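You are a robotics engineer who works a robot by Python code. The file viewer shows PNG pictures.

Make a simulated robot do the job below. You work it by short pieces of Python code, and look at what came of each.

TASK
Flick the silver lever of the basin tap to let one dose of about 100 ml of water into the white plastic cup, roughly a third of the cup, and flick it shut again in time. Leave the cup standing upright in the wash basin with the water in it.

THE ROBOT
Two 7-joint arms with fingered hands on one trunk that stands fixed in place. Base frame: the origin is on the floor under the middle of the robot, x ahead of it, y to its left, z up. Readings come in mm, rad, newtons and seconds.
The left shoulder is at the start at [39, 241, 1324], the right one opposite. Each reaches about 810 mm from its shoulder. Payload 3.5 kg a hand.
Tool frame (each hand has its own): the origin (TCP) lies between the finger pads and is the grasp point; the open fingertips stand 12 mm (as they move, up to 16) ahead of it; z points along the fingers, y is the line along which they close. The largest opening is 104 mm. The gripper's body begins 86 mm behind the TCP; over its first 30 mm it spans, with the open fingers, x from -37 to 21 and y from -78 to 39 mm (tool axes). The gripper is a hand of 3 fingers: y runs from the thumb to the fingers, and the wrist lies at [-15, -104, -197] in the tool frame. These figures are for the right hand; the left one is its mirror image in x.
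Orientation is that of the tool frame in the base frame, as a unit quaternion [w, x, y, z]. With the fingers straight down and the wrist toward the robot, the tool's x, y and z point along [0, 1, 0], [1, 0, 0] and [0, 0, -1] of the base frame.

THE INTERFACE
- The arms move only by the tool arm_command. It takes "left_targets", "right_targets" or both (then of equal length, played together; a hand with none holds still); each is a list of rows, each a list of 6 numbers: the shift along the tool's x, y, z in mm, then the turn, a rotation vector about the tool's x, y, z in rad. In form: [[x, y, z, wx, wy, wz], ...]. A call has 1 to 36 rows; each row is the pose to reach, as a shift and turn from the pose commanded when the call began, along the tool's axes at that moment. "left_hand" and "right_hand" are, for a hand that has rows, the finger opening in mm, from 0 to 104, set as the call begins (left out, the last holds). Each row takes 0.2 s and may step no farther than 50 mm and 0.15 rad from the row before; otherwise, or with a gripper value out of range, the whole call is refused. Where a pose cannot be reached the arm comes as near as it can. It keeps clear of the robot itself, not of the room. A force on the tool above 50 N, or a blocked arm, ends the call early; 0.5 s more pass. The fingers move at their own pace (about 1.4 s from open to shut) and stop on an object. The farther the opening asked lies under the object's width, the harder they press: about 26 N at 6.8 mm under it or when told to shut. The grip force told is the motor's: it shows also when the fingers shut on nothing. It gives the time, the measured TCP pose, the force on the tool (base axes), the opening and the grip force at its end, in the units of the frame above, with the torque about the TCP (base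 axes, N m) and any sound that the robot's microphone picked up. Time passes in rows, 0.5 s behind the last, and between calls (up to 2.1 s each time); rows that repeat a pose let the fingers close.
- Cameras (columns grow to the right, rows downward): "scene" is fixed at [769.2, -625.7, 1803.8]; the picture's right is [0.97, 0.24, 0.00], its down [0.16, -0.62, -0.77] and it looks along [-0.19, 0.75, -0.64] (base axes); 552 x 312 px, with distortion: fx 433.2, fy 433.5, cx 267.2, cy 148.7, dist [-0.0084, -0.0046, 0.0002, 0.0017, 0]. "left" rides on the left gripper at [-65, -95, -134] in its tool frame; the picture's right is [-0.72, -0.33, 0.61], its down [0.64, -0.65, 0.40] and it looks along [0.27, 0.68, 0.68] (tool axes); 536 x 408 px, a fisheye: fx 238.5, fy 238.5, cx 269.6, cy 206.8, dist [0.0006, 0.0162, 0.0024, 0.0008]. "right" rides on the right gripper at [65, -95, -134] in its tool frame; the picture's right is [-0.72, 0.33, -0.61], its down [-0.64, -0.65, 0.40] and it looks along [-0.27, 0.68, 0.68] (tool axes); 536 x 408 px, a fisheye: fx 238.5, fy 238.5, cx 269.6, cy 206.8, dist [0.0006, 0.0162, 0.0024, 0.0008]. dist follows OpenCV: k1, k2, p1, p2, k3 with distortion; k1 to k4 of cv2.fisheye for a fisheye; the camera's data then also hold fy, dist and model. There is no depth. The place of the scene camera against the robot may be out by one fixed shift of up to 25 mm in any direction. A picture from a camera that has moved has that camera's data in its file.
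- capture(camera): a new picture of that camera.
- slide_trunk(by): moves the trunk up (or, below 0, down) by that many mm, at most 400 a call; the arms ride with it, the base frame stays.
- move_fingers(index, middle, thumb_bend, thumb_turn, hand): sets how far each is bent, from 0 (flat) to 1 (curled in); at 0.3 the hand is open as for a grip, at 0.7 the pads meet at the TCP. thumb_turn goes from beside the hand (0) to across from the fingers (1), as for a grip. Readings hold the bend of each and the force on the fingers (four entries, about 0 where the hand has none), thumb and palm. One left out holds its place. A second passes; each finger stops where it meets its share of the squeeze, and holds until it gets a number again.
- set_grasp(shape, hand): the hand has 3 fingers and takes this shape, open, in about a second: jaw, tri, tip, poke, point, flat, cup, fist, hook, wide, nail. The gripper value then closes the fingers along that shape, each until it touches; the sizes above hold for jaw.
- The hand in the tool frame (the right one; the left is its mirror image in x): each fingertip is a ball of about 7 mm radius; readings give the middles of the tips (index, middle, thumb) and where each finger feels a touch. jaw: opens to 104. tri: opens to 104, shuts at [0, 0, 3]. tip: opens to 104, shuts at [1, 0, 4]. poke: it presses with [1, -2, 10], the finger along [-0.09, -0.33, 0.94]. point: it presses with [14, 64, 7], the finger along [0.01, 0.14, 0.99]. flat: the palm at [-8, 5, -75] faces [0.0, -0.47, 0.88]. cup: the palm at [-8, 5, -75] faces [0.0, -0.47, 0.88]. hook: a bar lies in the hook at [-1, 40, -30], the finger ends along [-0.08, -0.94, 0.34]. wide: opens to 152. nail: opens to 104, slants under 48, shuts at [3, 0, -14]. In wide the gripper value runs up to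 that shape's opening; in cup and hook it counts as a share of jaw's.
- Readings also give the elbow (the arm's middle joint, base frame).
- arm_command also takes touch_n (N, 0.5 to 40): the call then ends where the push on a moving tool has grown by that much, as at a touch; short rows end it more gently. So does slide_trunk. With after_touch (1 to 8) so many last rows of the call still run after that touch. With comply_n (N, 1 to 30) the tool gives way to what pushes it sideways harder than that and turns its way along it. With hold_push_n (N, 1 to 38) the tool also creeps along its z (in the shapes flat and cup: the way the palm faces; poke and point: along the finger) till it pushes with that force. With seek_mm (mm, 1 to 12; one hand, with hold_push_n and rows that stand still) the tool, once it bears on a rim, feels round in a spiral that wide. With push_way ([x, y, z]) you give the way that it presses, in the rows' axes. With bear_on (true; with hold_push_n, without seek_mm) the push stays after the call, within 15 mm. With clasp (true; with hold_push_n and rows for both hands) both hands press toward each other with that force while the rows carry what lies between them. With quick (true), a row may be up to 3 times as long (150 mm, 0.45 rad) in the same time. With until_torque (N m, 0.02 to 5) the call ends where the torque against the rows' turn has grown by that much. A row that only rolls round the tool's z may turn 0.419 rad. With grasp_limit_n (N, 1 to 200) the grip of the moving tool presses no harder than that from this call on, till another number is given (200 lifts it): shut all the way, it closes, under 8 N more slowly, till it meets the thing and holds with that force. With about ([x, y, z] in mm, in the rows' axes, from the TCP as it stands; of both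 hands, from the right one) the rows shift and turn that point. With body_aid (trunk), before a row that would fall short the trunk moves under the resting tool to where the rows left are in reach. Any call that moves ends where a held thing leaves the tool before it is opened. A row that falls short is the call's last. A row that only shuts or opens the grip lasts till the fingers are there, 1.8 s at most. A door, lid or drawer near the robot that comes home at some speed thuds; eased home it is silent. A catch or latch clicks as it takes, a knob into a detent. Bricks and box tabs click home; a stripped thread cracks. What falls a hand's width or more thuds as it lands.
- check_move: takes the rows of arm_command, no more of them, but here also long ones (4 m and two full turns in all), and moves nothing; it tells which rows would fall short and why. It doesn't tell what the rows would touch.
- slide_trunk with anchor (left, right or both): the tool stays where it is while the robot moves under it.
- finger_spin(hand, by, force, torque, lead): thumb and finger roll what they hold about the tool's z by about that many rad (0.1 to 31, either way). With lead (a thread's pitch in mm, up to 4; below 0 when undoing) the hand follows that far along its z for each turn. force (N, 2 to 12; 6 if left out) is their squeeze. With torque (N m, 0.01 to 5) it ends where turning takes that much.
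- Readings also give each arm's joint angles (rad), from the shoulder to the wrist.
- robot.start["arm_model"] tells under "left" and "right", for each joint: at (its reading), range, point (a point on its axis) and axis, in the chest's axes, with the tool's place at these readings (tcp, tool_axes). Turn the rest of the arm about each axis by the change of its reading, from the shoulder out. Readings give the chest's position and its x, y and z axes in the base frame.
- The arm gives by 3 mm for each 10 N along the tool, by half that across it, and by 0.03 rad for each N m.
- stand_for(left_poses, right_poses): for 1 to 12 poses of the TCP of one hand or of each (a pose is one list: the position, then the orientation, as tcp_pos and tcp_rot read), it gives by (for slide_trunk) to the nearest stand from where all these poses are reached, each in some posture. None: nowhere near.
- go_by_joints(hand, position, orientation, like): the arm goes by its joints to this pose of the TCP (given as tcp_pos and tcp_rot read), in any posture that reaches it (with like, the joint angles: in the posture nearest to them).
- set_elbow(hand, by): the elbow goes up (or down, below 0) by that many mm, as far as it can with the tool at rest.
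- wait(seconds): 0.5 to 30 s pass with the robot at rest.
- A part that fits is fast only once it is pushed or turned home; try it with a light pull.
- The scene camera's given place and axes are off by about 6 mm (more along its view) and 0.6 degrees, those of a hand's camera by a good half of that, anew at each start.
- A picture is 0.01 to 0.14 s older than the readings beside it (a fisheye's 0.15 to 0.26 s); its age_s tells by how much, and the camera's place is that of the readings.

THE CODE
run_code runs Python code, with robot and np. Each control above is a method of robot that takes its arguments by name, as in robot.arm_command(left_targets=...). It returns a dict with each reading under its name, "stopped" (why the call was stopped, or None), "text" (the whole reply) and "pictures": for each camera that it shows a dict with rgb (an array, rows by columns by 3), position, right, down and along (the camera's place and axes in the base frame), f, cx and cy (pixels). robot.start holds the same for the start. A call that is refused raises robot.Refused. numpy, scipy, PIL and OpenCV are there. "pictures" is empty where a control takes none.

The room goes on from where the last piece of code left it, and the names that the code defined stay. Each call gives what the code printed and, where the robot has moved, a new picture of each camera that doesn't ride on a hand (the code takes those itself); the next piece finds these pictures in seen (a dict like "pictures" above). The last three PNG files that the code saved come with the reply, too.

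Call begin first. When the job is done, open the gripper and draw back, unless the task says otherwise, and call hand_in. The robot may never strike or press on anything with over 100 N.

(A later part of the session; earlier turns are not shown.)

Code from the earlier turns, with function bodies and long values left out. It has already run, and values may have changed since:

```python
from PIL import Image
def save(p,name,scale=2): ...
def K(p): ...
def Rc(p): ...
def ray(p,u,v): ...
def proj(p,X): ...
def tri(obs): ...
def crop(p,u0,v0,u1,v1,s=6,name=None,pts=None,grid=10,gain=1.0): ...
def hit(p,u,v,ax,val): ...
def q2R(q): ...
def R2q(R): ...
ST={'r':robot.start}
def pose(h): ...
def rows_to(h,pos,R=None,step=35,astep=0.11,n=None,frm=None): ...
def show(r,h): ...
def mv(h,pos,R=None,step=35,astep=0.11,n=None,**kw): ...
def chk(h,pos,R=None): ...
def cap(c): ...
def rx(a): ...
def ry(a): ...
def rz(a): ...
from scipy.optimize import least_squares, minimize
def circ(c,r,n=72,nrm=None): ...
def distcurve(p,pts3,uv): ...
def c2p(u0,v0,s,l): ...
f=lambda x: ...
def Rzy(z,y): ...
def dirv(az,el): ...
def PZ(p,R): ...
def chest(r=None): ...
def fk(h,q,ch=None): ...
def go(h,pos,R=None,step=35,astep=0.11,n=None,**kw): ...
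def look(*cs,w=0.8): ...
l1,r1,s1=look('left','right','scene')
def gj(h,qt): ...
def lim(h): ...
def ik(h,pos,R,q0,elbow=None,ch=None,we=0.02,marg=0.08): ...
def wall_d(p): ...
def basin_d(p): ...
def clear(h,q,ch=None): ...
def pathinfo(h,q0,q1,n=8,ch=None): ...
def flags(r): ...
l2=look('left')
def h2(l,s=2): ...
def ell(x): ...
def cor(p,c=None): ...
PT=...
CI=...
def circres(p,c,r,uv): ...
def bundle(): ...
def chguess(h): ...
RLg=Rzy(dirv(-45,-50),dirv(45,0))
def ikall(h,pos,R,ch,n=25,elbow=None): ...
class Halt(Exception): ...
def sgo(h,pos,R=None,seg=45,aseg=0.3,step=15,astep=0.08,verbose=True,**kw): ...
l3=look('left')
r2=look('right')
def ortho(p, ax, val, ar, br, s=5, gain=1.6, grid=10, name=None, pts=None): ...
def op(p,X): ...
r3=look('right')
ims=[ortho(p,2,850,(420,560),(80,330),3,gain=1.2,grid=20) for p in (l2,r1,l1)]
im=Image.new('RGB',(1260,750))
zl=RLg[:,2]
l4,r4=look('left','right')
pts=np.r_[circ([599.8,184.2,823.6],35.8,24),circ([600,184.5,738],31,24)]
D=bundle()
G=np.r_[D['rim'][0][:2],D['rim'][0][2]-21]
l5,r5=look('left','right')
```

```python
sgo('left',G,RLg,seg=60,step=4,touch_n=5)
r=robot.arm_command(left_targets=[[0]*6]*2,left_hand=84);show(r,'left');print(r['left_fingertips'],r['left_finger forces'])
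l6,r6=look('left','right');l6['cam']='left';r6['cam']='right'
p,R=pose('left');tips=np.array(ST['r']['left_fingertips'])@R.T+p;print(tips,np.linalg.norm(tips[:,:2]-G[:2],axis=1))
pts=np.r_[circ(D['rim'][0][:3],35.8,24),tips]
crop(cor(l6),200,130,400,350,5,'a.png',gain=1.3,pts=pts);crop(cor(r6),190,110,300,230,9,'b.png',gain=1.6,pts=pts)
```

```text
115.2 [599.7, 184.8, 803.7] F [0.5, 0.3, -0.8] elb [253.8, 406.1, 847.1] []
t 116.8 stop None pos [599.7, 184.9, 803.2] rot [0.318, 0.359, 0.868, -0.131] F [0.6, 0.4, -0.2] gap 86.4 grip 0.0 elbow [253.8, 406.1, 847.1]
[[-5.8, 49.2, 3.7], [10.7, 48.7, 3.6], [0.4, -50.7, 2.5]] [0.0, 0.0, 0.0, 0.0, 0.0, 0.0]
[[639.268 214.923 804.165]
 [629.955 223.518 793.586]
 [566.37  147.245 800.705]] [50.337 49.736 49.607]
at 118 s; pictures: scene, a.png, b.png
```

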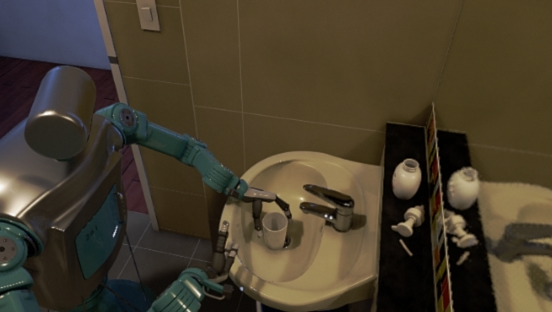

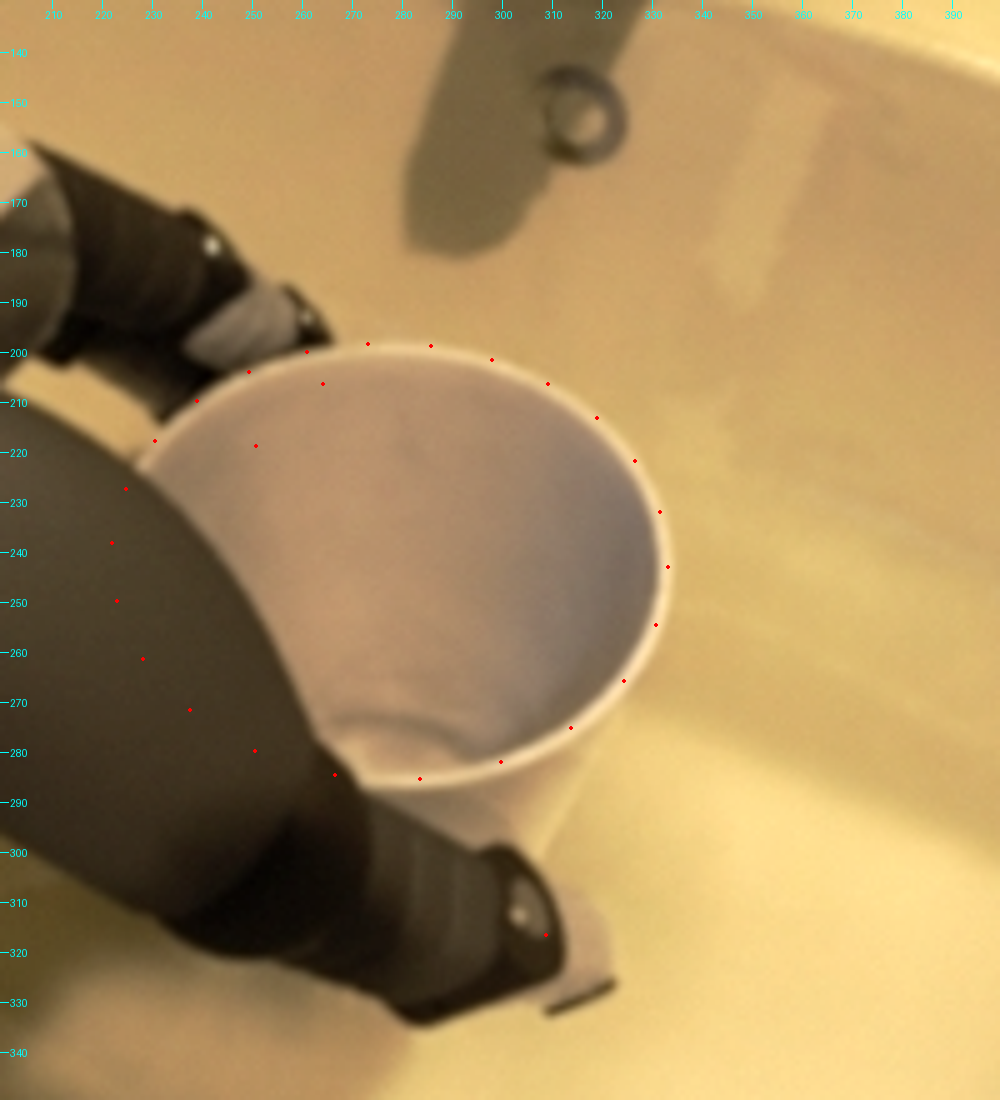

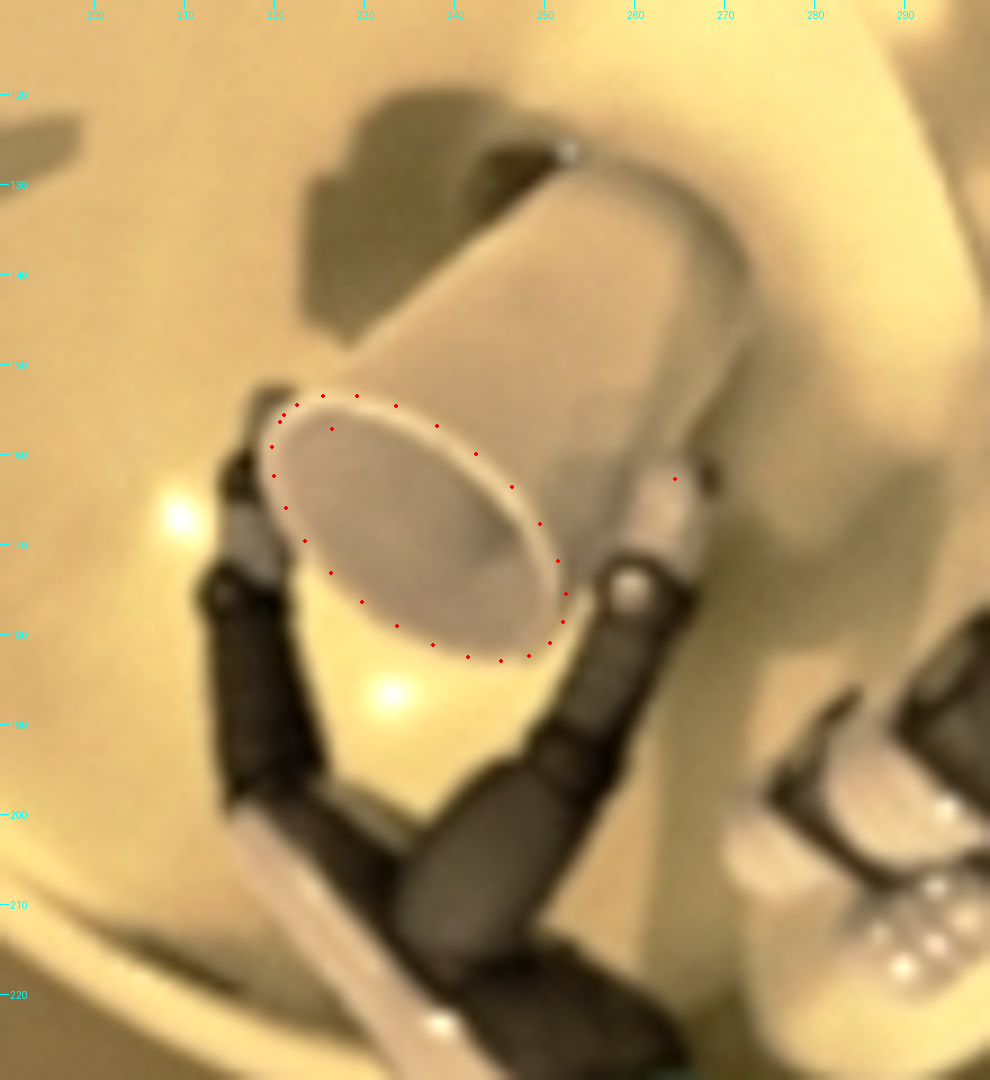

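```python
r=robot.wait(seconds=20);F_empty=np.array(r['left_mean force']);print(F_empty)
GRASP=pose('left')
r=robot.arm_command(left_targets=[[0]*6]*8,left_hand=0,grasp_limit_n=6);show(r,'left');print(r['text'])
l7,r7=look('left','right');l7['cam']='left';r7['cam']='right'
pts=circ(D['rim'][0][:3],35.8,24)
crop(cor(l7),200,130,400,350,5,'a.png',gain=1.3,pts=pts);crop(cor(r7),190,110,300,230,9,'b.png',gain=1.6,pts=pts)
```

```text
[-0.01  0.06  0.02]
t 140.1 stop None pos [599.0, 185.4, 803.1] rot [0.318, 0.359, 0.868, -0.131] F [0.1, 0.7, -0.7] gap 64.0 grip 6.3 elbow [253.8, 406.1, 847.1]
t: 140.1
left_tcp_pos: [599.0, 185.4, 803.1]
left_tcp_rot: [0.318, 0.359, 0.868, -0.131]
left_ft_force: [0.1, 0.7, -0.7]
left_mean force: [0.03, 0.1, 0.0]
left_torque: [0.03, 0.01, -0.02]
left_finger_gap: 64.0
left_grip_force: 6.3
left_shape: jaw
left_bend: [0.46, 0.47, 0.45, 0.99]
left_finger forces: [2.6, 2.8, 0.0, 0.0, 5.6, 0.0]
left_fingertips: [[-5.7, 38.2, 3.6], [11.5, 37.0, 4.5], [-0.1, -40.7, 2.8]]
left_touch: [[-4.5, 33.8, 1.8], [10.1, 32.6, 4.6], [0.4, -34.7, 2.2]]
left_joint angles: [0.756, 0.637, -0.66, 2.124, 0.133, -1.438, 1.847]
left_elbow: [253.8, 406.1, 847.1]
right_tcp_pos: [540.0, -28.8, 999.9]
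right_tcp_rot: [0.792, -0.608, 0.026, -0.037]
right_ft_force: [-0.2, 0.6, 0.2]
right_mean force: [-0.1, -0.1, -0.21]
right_torque: [-0.04, 0.02, 0.0]
right_finger_gap: 103.7
right_grip_force: 0.0
right_shape: jaw
right_bend: [0.3, 0.3, 0.3, 0.97]
right_finger forces: [0.0, 0.0, 0.0, 0.0, 0.1, 0.0]
right_fingertips: [[5.4, 57.5, 3.1], [-11.4, 58.4, 4.2], [0.7, -59.6, 1.8]]
right_joint angles: [1.237, 0.731, -0.789, 1.874, -1.262, 1.002, -0.646]
right_elbow: [321.9, -425.9, 939.8]
left joints allow a turn about the tool's z of: [6.283, -1.396]
trunk travel left (down, up): [-159.0, 595.0]
chest position: [96.2, 0.6, 1066.2]
chest axes: [[0.9634, 0.0, -0.2681], [0.0, 1.0, 0.0], [0.2681, 0.0, 0.9634]]
stops so far: 4
at 141 s; pictures: scene, a.png, b.png
```

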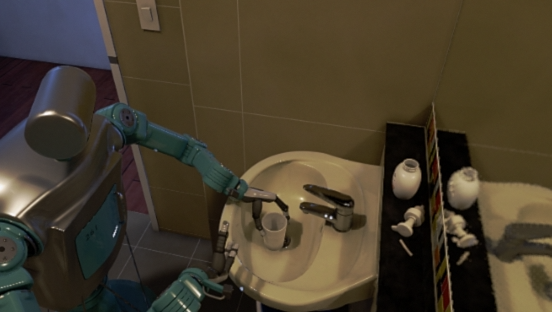

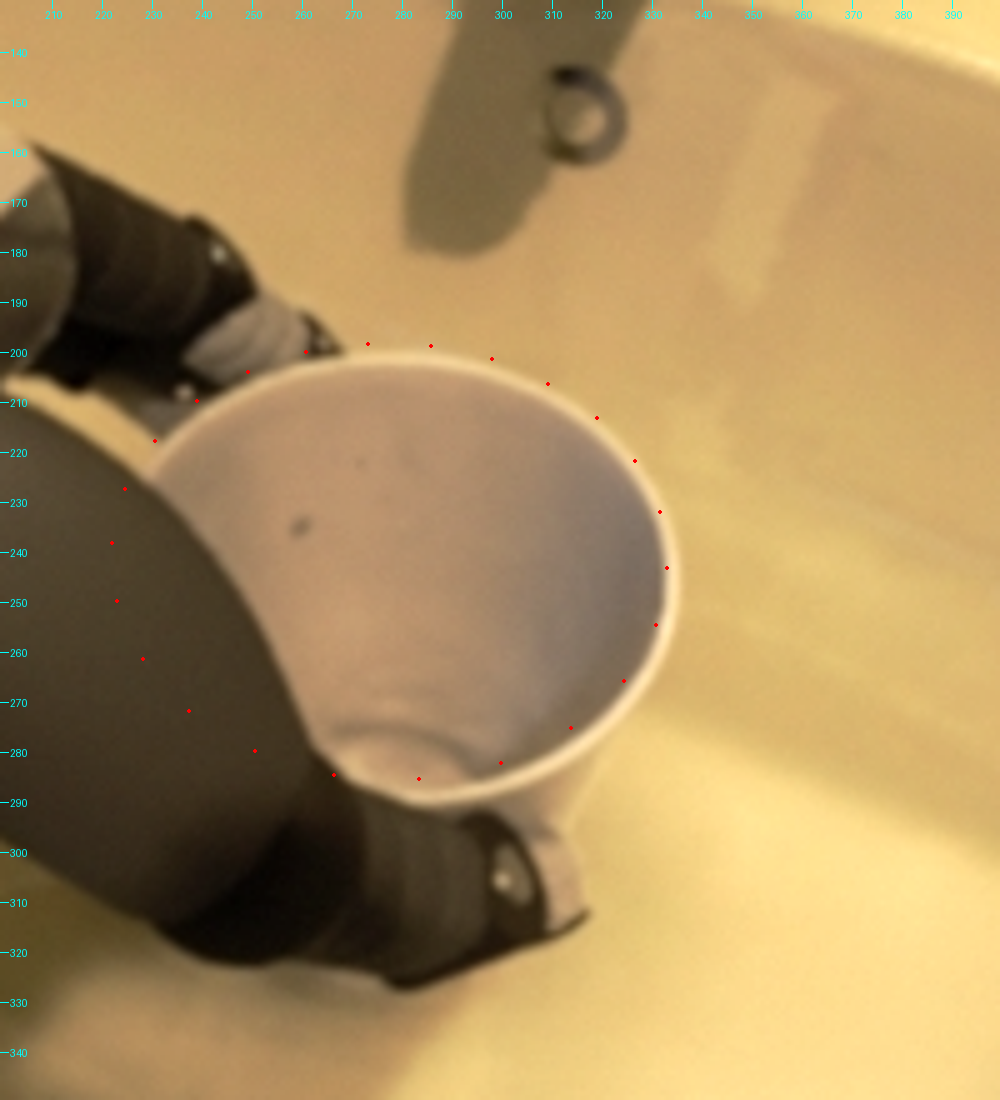

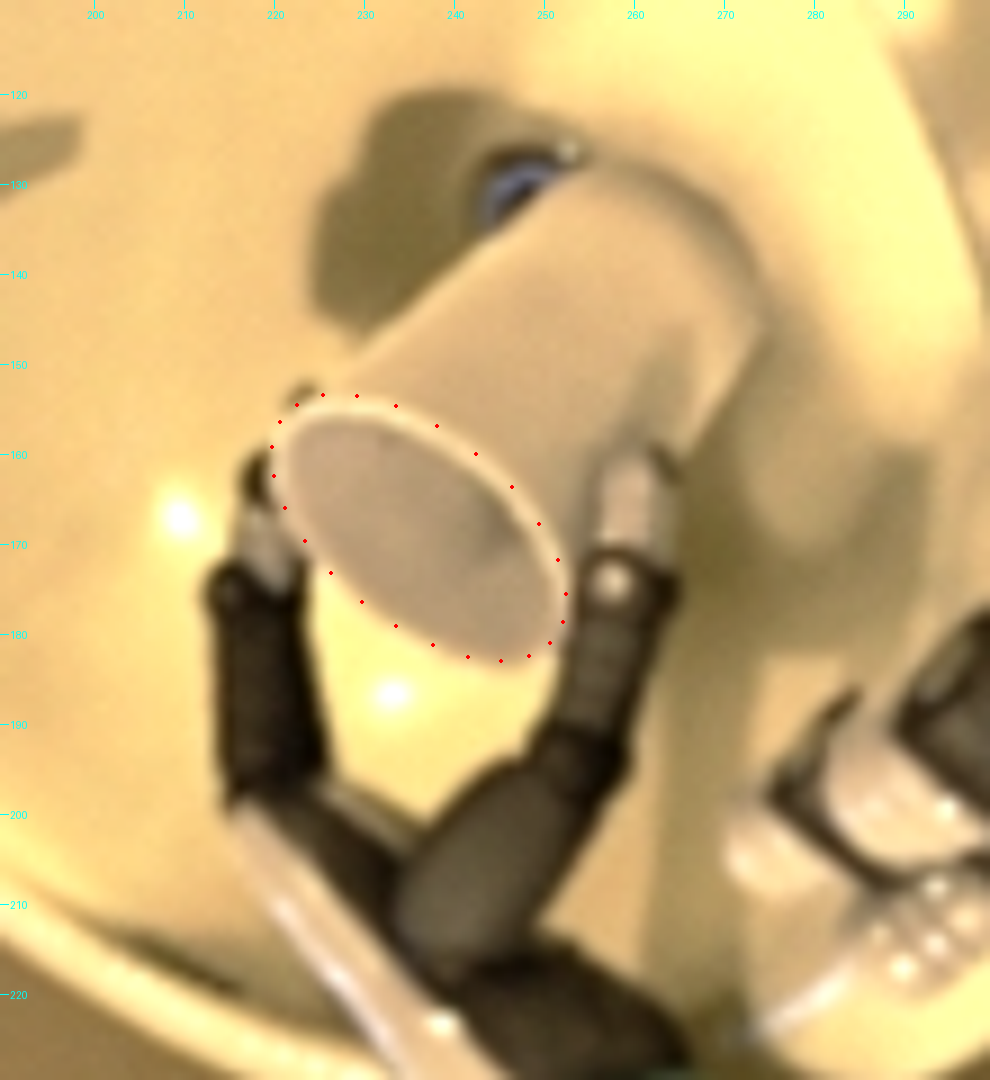

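```python
GRASP=pose('left');RLh=GRASP[1]
sgo('left',[600,185,842],RLh,seg=60,step=5)
sgo('left',[652,194,842],RLh,seg=60,step=5,touch_n=4)
l8,r8=look('left','right');l8['cam']='left';r8['cam']='right'
def cupnow():
    p,R=pose('left');return lambda X:(np.atleast_2d(X)-GRASP[0])@GRASP[1]@R.T+p
T=cupnow();pts=T(np.r_[circ([597.5,183,825.4],35.8,24),circ([598,183,738.4],30.4,24)])
crop(cor(l8),200,130,400,350,5,'a.png',gain=1.3,pts=pts);crop(cor(r8),140,90,290,230,7,'b.png',gain=1.6,pts=pts)
print(ST['r']['left_finger forces'],ST['r']['left_finger_gap'])
```

```text
143.0 [599.5, 184.9, 842.3] F [1.0, -0.4, -1.0] elb [271.7, 404.6, 857.8] ['left_touch: [[-5.3, 33.2, 0.9], [10.1, 32.0, 3.9], [-0.3, -35.1, 2.5]]']
145.6 [652.9, 192.8, 842.6] F [0.4, 0.6, -0.2] elb [296.1, 391.3, 866.6] ['left_touch: [[-3.7, 33.2, 2.6], [10.2, 31.8, 3.9], [-1.5, -35.0, 2.8]]']
[3.1, 2.6, 0.0, 0.0, 5.9, 0.1] 64.0
at 146 s; pictures: scene, a.png, b.png
```

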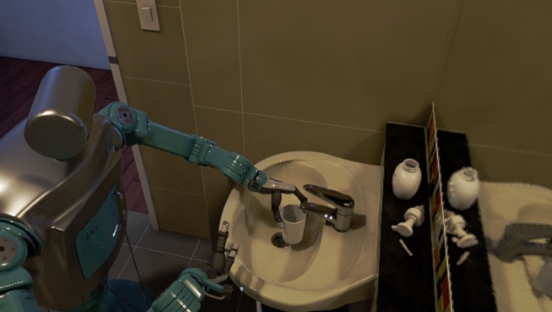

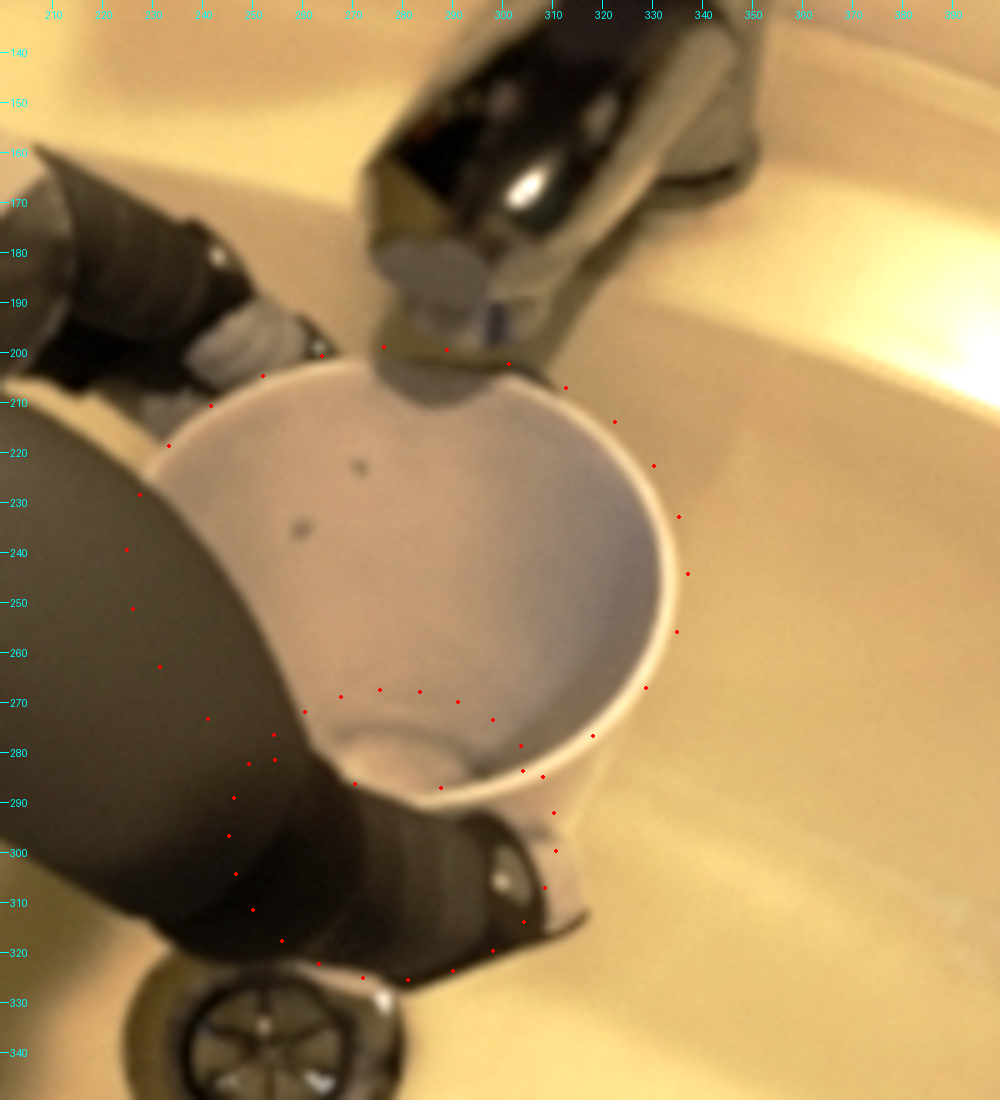

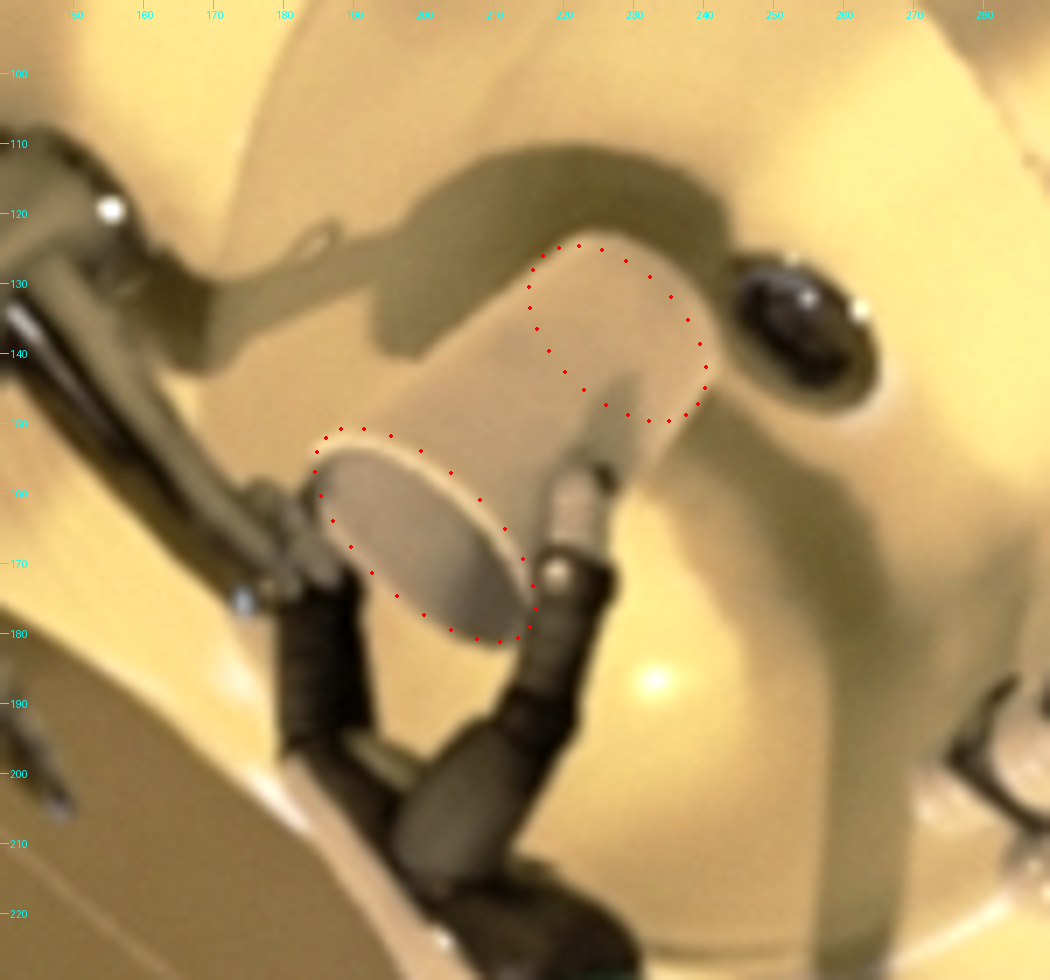

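```python
print('aer',tri([(cor(l8),288,202),(cor(r8),178.3,162.3),(cor(l4),348.5,160),op(cor(r2),[686,196,882.5])]))
sgo('left',[676,197,842],RLh,seg=60,step=4,touch_n=4)
l9,r9=look('left','right');l9['cam']='left';r9['cam']='right'
crop(cor(l9),200,130,400,350,5,'a.png',gain=1.3);crop(cor(r9),140,90,290,230,7,'b.png',gain=1.6)
print(ST['r']['left_finger forces'],ST['r']['left_finger_gap'],pose('left')[0])
```

```text
aer (array([683.561, 197.074, 879.184]), [array([  4. , -14.6]), array([ 2.4, -0.1]), array([-1.6,  0.7]), array([ 3.4, -1.1])])
148.0 [674.4, 196.7, 840.6] F [-0.4, -0.5, -0.3] elb [304.3, 381.7, 872.6] ['left_touch: [[-4.2, 33.1, 2.5], [11.4, 31.8, 3.7], [0.3, -35.1, 1.7]]']
[3.0, 2.8, 0.0, 0.0, 5.9, 0.0] 64.0 [674.2 197.  840.4]
at 149 s; pictures: scene, a.png, b.png
```

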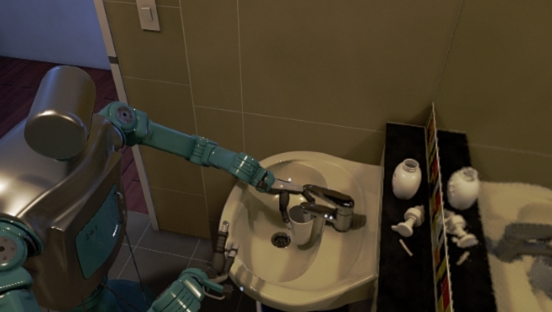

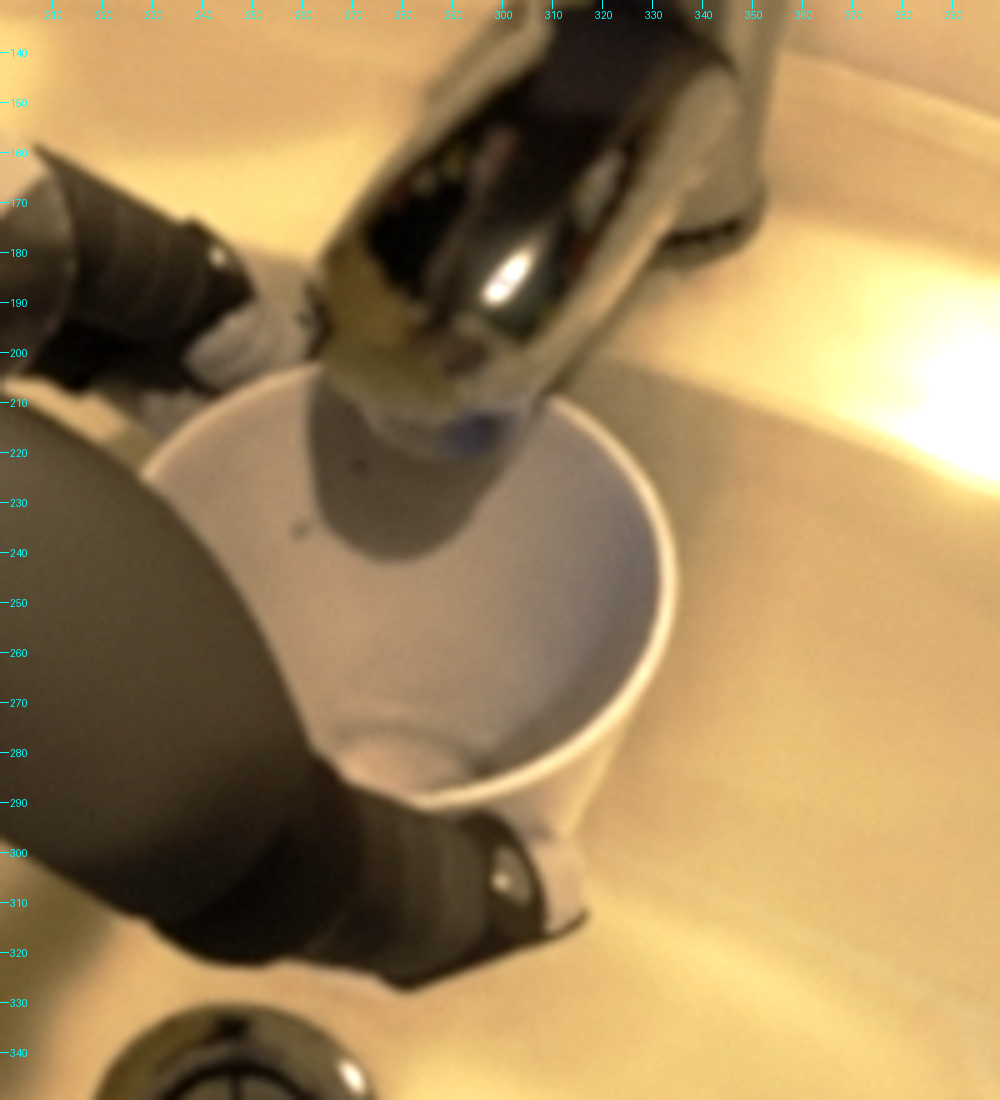

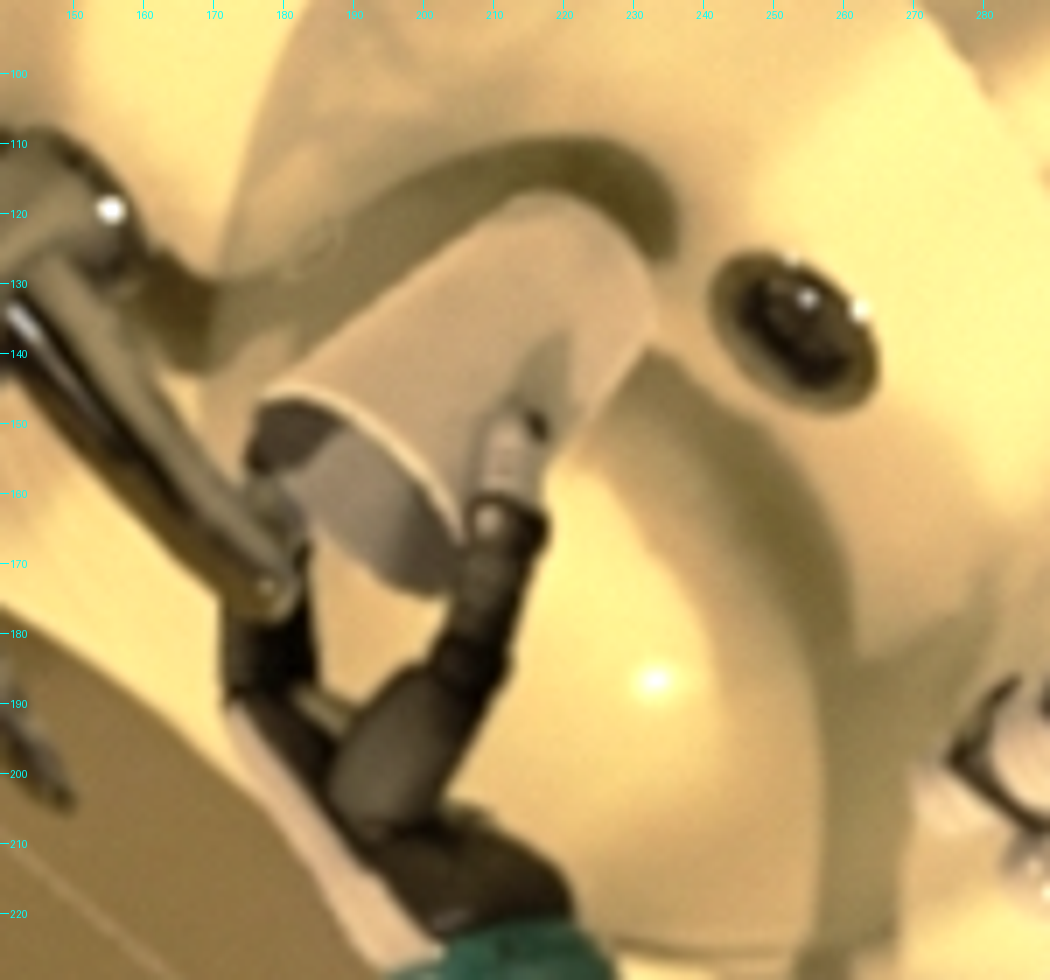

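```python
print('aer',tri([(cor(l9),288.5,209.5),(cor(l8),292,189.5),(cor(r8),178.3,162.3),(cor(l4),348.5,160),op(cor(r2),[686,196,882.5])]))
rim9=[(l9,c2p(200,130,5,[(150,466),(220,407),(300,370),(570,411),(640,478),(670,580),(650,665),(600,725),(520,775),(440,798)])),
      (r9,c2p(140,90,7,[(300,393),(370,423),(430,482),(460,530),(420,594),(360,572)]))]
s=least_squares(lambda x:np.concatenate([circres(cor(p),x[:3],35.8,uv) for p,uv in rim9]),[673,195,862]);RIM=s.x;print('rim',s.x,s.fun.round(1))
ib=[(l4,c2p(200,130,5,[(510,782),(560,774),(610,787),(645,820)])),(l5,c2p(200,130,5,[(390,750),(440,742),(490,754),(535,783)]))]
c0=D['rim'][0][:3]
for dz in (78,82,86,90,94):
    s=least_squares(lambda x:np.concatenate([circres(cor(p),c0-[0,0,dz],x[0],uv) for p,uv in ib]),[25]);print(dz,s.x,s.fun.round(1))
    s=least_squares(lambda x:circres(cor(l9),RIM-[0,0,dz],x[0],c2p(200,130,5,[(330,737),(380,728),(430,736),(475,762)])),[25]);print('  l9',s.x,s.fun.round(1))
for dz in (86,90,94,98):
    s=least_squares(lambda x:circres(cor(r9),RIM-[0,0,dz],x[0],c2p(140,90,7,[(520,195),(560,192),(605,218),(645,270),(657,310)])),[25]);print('outer',dz,s.x,s.fun.round(1))
r=robot.wait(seconds=30);print(r['left_mean force'])
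```

```text
aer (array([684.797, 195.725, 880.819]), [array([-2.9, -3.6]), array([ 2.6, -4.4]), array([ 1.4, -0.3]), array([ 0.2, -0.9]), array([ 2.3, -1.1])])
rim [672.215 194.999 863.343] [-1.4 -1.8 -0.9 -0.3  0.1 -0.2 -0.1 -0.7 -0.7 -0.4 -1.6 -1.3 -1.2 -0.8  0.1  0.8]
78 [18.618] [ 3.6  1.1  0.  -0.2  0.8 -1.6 -2.6 -0.9]
  l9 [19.488] [-0.7 -0.9 -0.1  1.5]
82 [20.418] [ 3.2  1.3  0.3 -0.3  0.6 -1.2 -2.2 -1.2]
  l9 [21.472] [-0.6 -0.6  0.   1.1]
86 [22.285] [ 2.8  1.4  0.6 -0.4  0.5 -1.  -2.  -1.4]
  l9 [23.504] [-0.5 -0.3  0.1  0.7]
90 [24.205] [ 2.4  1.4  0.7 -0.4  0.4 -0.7 -1.7 -1.6]
  l9 [25.574] [-0.5 -0.1  0.2  0.3]
94 [26.166] [ 2.1  1.5  0.9 -0.5  0.3 -0.5 -1.5 -1.8]
  l9 [27.674] [-0.4  0.1  0.3  0.1]
outer 86 [38.304] [-1.3  0.8  1.1  0.4 -0.7]
outer 90 [34.324] [-0.8  0.7  0.8  0.1 -0.7]
outer 94 [30.78] [-0.   0.6  0.3 -0.3 -0.7]
outer 98 [27.777] [ 1.   0.5 -0.3 -0.8 -0.7]
[0.03, -0.03, -0.47]
at 179 s; pictures: scene
```

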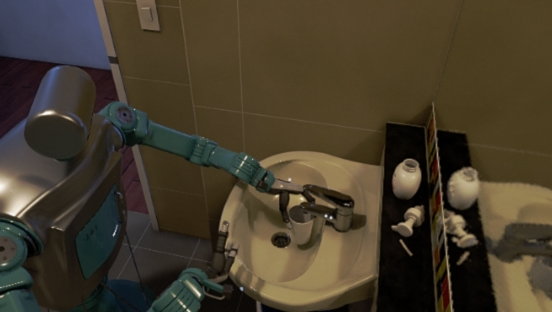

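```python
F0=np.array(r['left_mean force']);ST['r']=r
for az,el,yx in ((65,0,-.2),(70,5,-.15),(70,10,-.15),(75,10,-.1),(65,8,-.2)):
    R=Rzy(dirv(az,el),[yx,0,-1])
    for pos in ([692,195,971],[700,195,995]):
        qq,e=ik('right',np.array(pos),R,[1.533,-0.149,-1.003,0.838,-1.844,0.851,-0.392],elbow=np.array([400,-250,950]));print(az,el,yx,pos,qq,round(e,1),fk('right',qq)[2][5].round())
print(l9['position'])
save(l9,'a.png');save(r9,'b.png')
```

```text
65 0 -0.2 [692, 195, 971] [ 1.624 -0.18  -0.933  0.78  -1.778  1.022 -0.318] 0.1 [ 612.   15. 1076.]
65 0 -0.2 [700, 195, 995] [ 1.686 -0.228 -0.864  0.672 -1.784  1.064 -0.368] 0.1 [ 620.   15. 1100.]
70 5 -0.15 [692, 195, 971] [ 1.606 -0.16  -0.946  0.749 -1.636  0.964 -0.527] 0.1 [ 621.    2. 1059.]
70 5 -0.15 [700, 195, 995] [ 1.666 -0.208 -0.874  0.644 -1.649  1.013 -0.569] 0.1 [ 629.    2. 1083.]
70 10 -0.15 [692, 195, 971] [ 1.57  -0.121 -0.986  0.801 -1.547  0.866 -0.575] 0.1 [ 619.   -5. 1041.]
70 10 -0.15 [700, 195, 995] [ 1.619 -0.164 -0.913  0.716 -1.569  0.922 -0.601] 0.1 [ 627.   -5. 1065.]
75 10 -0.1 [692, 195, 971] [ 1.601 -0.16  -0.962  0.671 -1.455  0.928 -0.778] 0.1 [ 632.   -9. 1041.]
75 10 -0.1 [700, 195, 995] [ 1.664 -0.211 -0.886  0.557 -1.475  0.983 -0.815] 0.2 [ 640.   -9. 1065.]
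65 8 -0.2 [692, 195, 971] [ 1.56  -0.109 -0.994  0.887 -1.683  0.856 -0.355] 0.1 [ 607.    3. 1048.]
65 8 -0.2 [700, 195, 995] [ 1.605 -0.149 -0.923  0.811 -1.697  0.911 -0.386] 0.1 [ 615.    3. 1072.]
[581.6 155.2 984.8]
at 179 s; pictures: a.png, b.png
```

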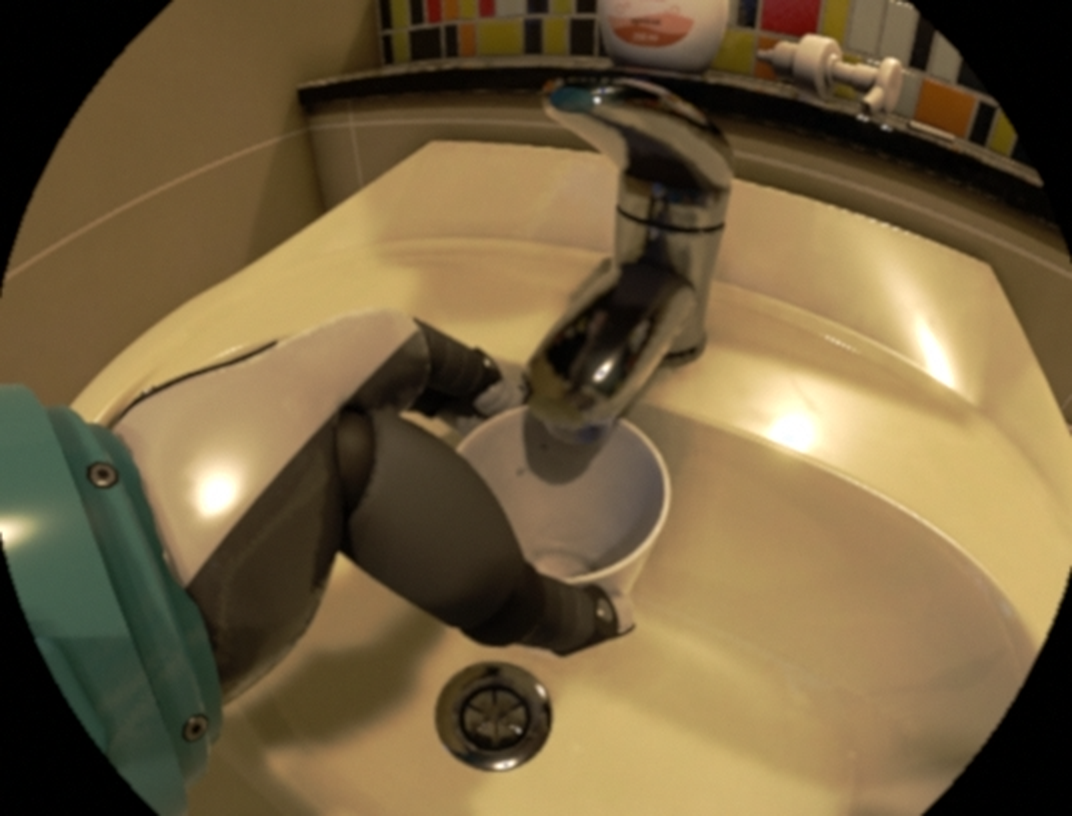

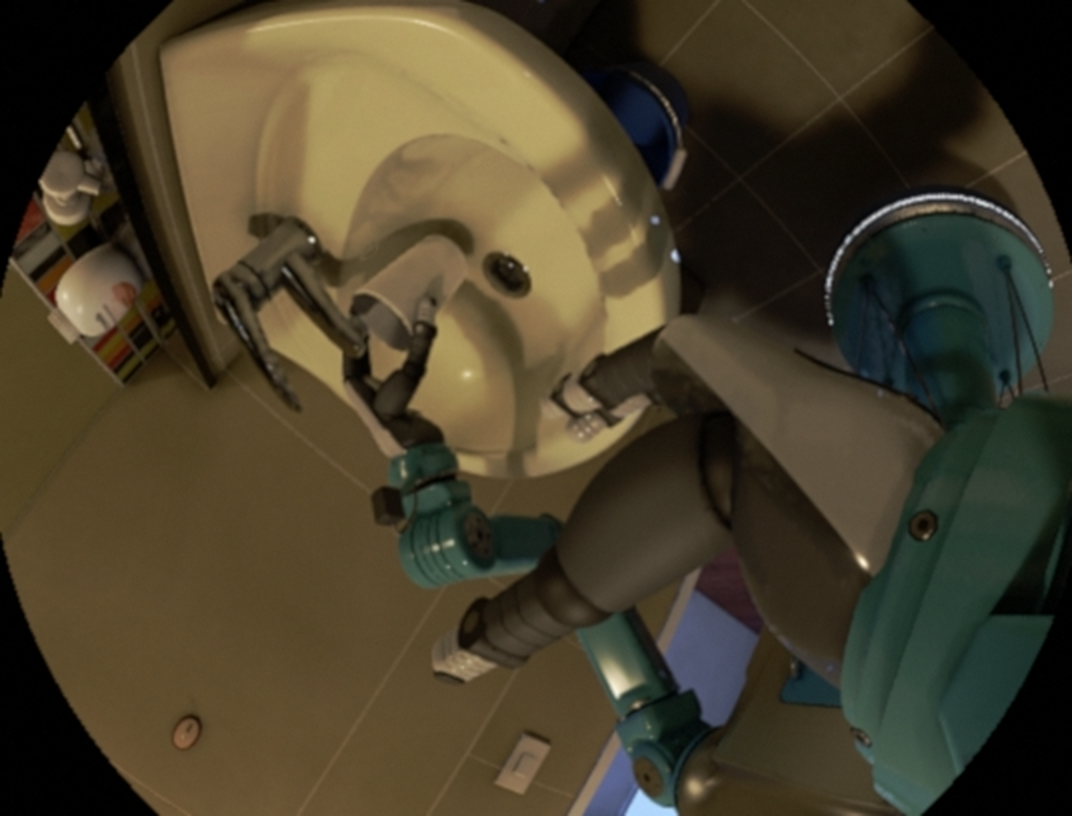

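```python
_flags=flags
def flags(r): return [l for l in _flags(r) if '_touch:' not in l]
RF=Rzy(dirv(72,4),[-.18,0,-1]);print(RF)
LV=np.array([693,195,970.5])
r=robot.arm_command(right_targets=[[0]*6]*5,right_hand=28);show(r,'right')
sgo('right',LV-RF[:,2]*130,RF,verbose=False)
sgo('right',LV-RF[:,2]*55,RF,step=6,seg=80,touch_n=4)
l10,r10=look('left','right');l10['cam']='left';r10['cam']='right'
save(l10,'a.png');save(r10,'b.png');print(ST['r']['left_tcp_pos'],ST['r']['right_tcp_pos'],ST['r']['right_fingertips'],ST['r']['right_joint angles'])
```

```text
[[ 0.941 -0.14   0.308]
 [-0.293  0.118  0.949]
 [-0.169 -0.983  0.07 ]]
t 181.1 stop None pos [540.0, -28.8, 999.9] rot [0.792, -0.608, 0.026, -0.037] F [0.1, -1.0, -0.7] gap 28.1 grip 0.0 elbow [325.7, -425.0, 940.2]
185.3 [653.0, 70.2, 959.4] F [0.3, 0.3, -1.2] elb [395.5, -311.9, 970.4] []
188.8 [674.4, 141.8, 967.4] F [-0.1, 0.3, -0.1] elb [414.1, -231.5, 995.3] []
[674.2, 197.0, 840.5] [674.3, 141.6, 967.5] [[5.7, 20.6, 3.8], [-11.4, 21.0, 4.3], [0.1, -21.9, 3.2]] [1.583, 0.058, -1.038, 1.016, -1.511, 1.002, -0.457]
at 190 s; pictures: scene, a.png, b.png
```

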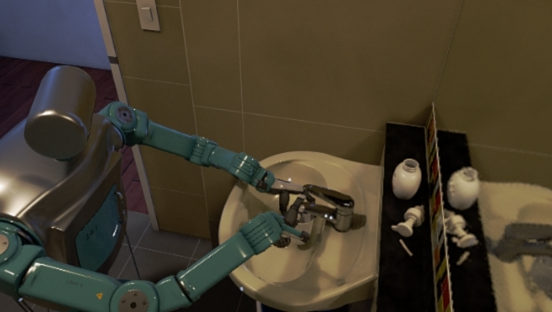

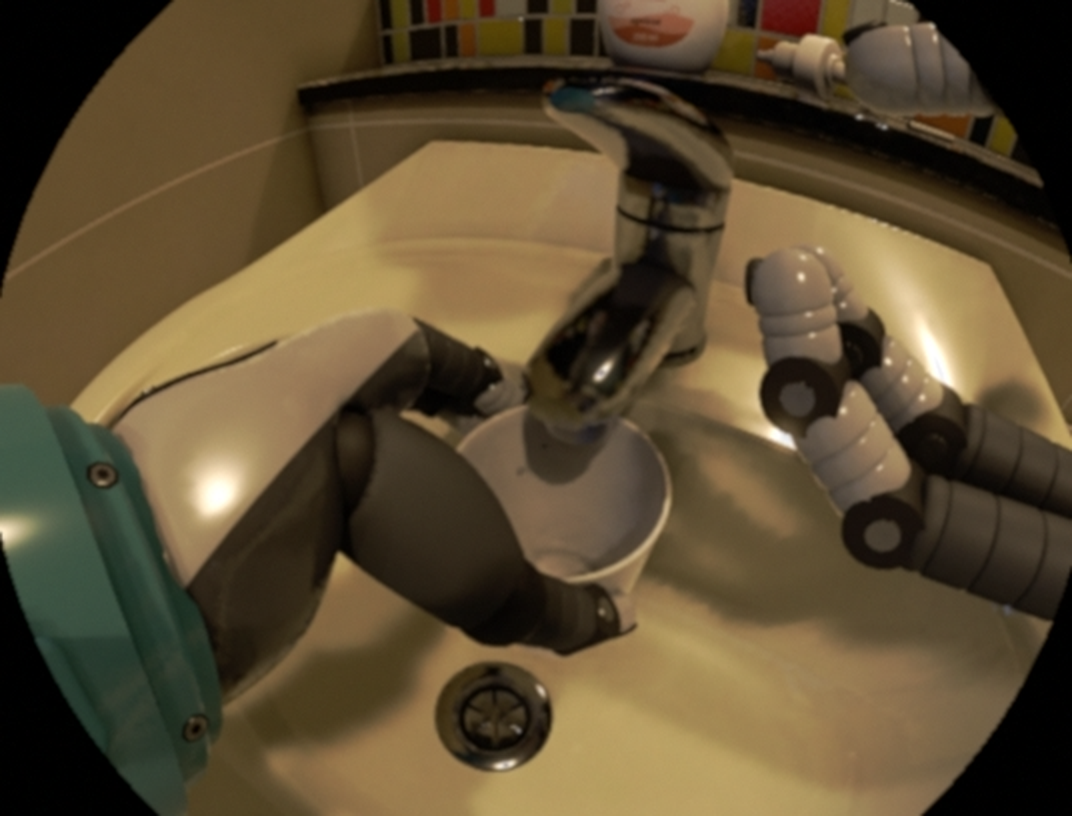

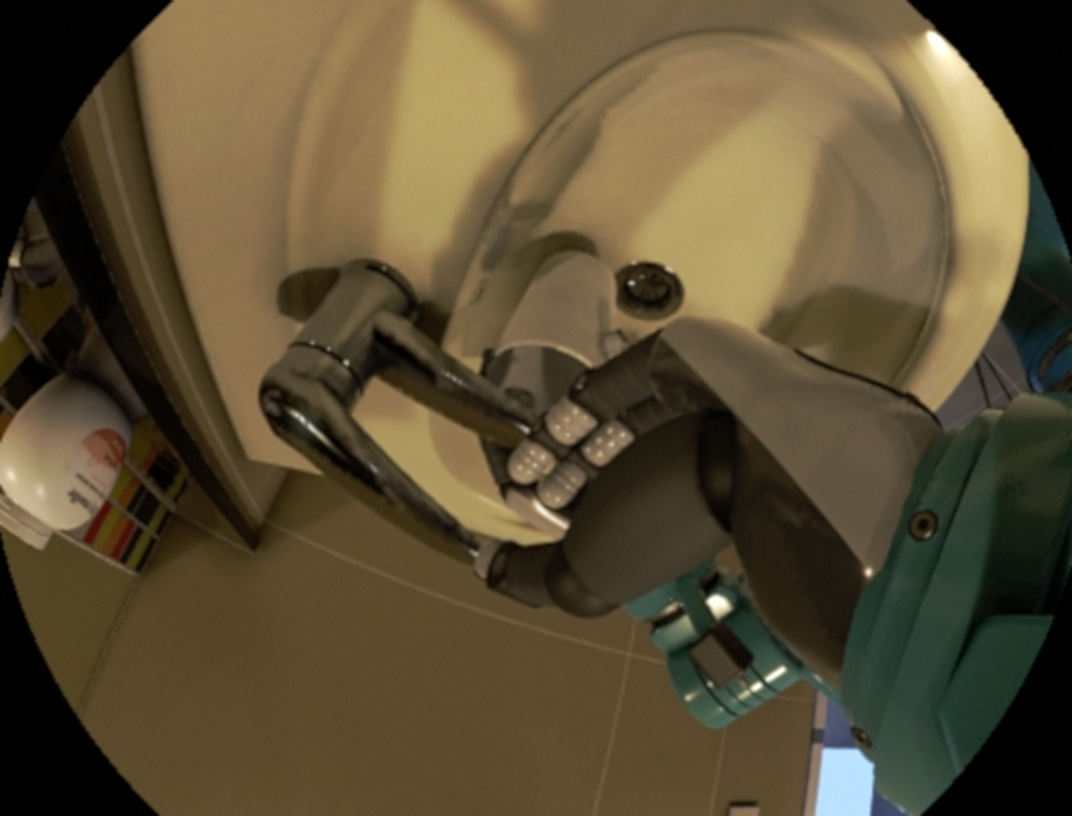

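```python
def ontool(p,u,v,h,xt):
    P0,R=pose(h);o,d=ray(cor(p),u,v);o=R.T@(o-P0);d=R.T@d;X=o+d*(xt-o[0])/d[0];return X,P0+R@X
for n,(u,v),xt in [('tipball',(795,285),-11.4),('dip',(797,398),-19),('pip',(882,536),-19),('pip low',(878,570),-19),('pip fwd',(842,540),-19),('dip fwd',(760,395),-19),('prox low',(1040,612),-14),('thumb',(888,70),0)]:
    print(n,*ontool(l10,u/2,v/2,'right',xt))
p,R=pose('right');tips=np.array(ST['r']['right_fingertips'])@R.T+p;print(tips,proj(cor(l10),tips)*2)
print('lever tip',tri([(cor(l10),272,49),(cor(r9),149.5,206),op(cor(r2),[673,196,976]),(cor(l3),321,200.5)]))
ortho(r10,1,195,(635,825),(835,1005),5,name='a.png',gain=2)
crop(l10,250,20,400,150,7,'b.png',gain=1.6)
```

```text
tipball [-11.4    20.803   1.6  ] [661.139 148.853 949.075]
dip [-19.     34.778  -7.589] [649.207 143.964 935.991]
pip [-19.     46.923 -33.048] [639.7   121.198 922.317]
pip low [-19.     53.062 -37.03 ] [637.618 118.128 916.009]
pip fwd [-19.     52.422 -28.058] [640.458 126.572 917.248]
dip fwd [-19.     37.903  -1.982] [650.487 149.649 933.298]
prox low [-14.     42.849 -69.039] [633.947  85.096 923.032]
thumb [  0.   -19.11   1.07] [677.309 140.405 986.364]
[[677.941 145.928 946.54 ]
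 [661.939 151.44  949.065]
 [678.447 142.075 989.236]] [[805.516 266.024]
 [780.313 278.555]
 [880.502  50.893]]
lever tip (array([671.454, 195.769, 974.277]), [array([ 8.1, -7.7]), array([ 0.6, -0.6]), array([ 2.6, -1.1]), array([-2.4, -2.3])])
at 190 s; pictures: a.png, b.png
```

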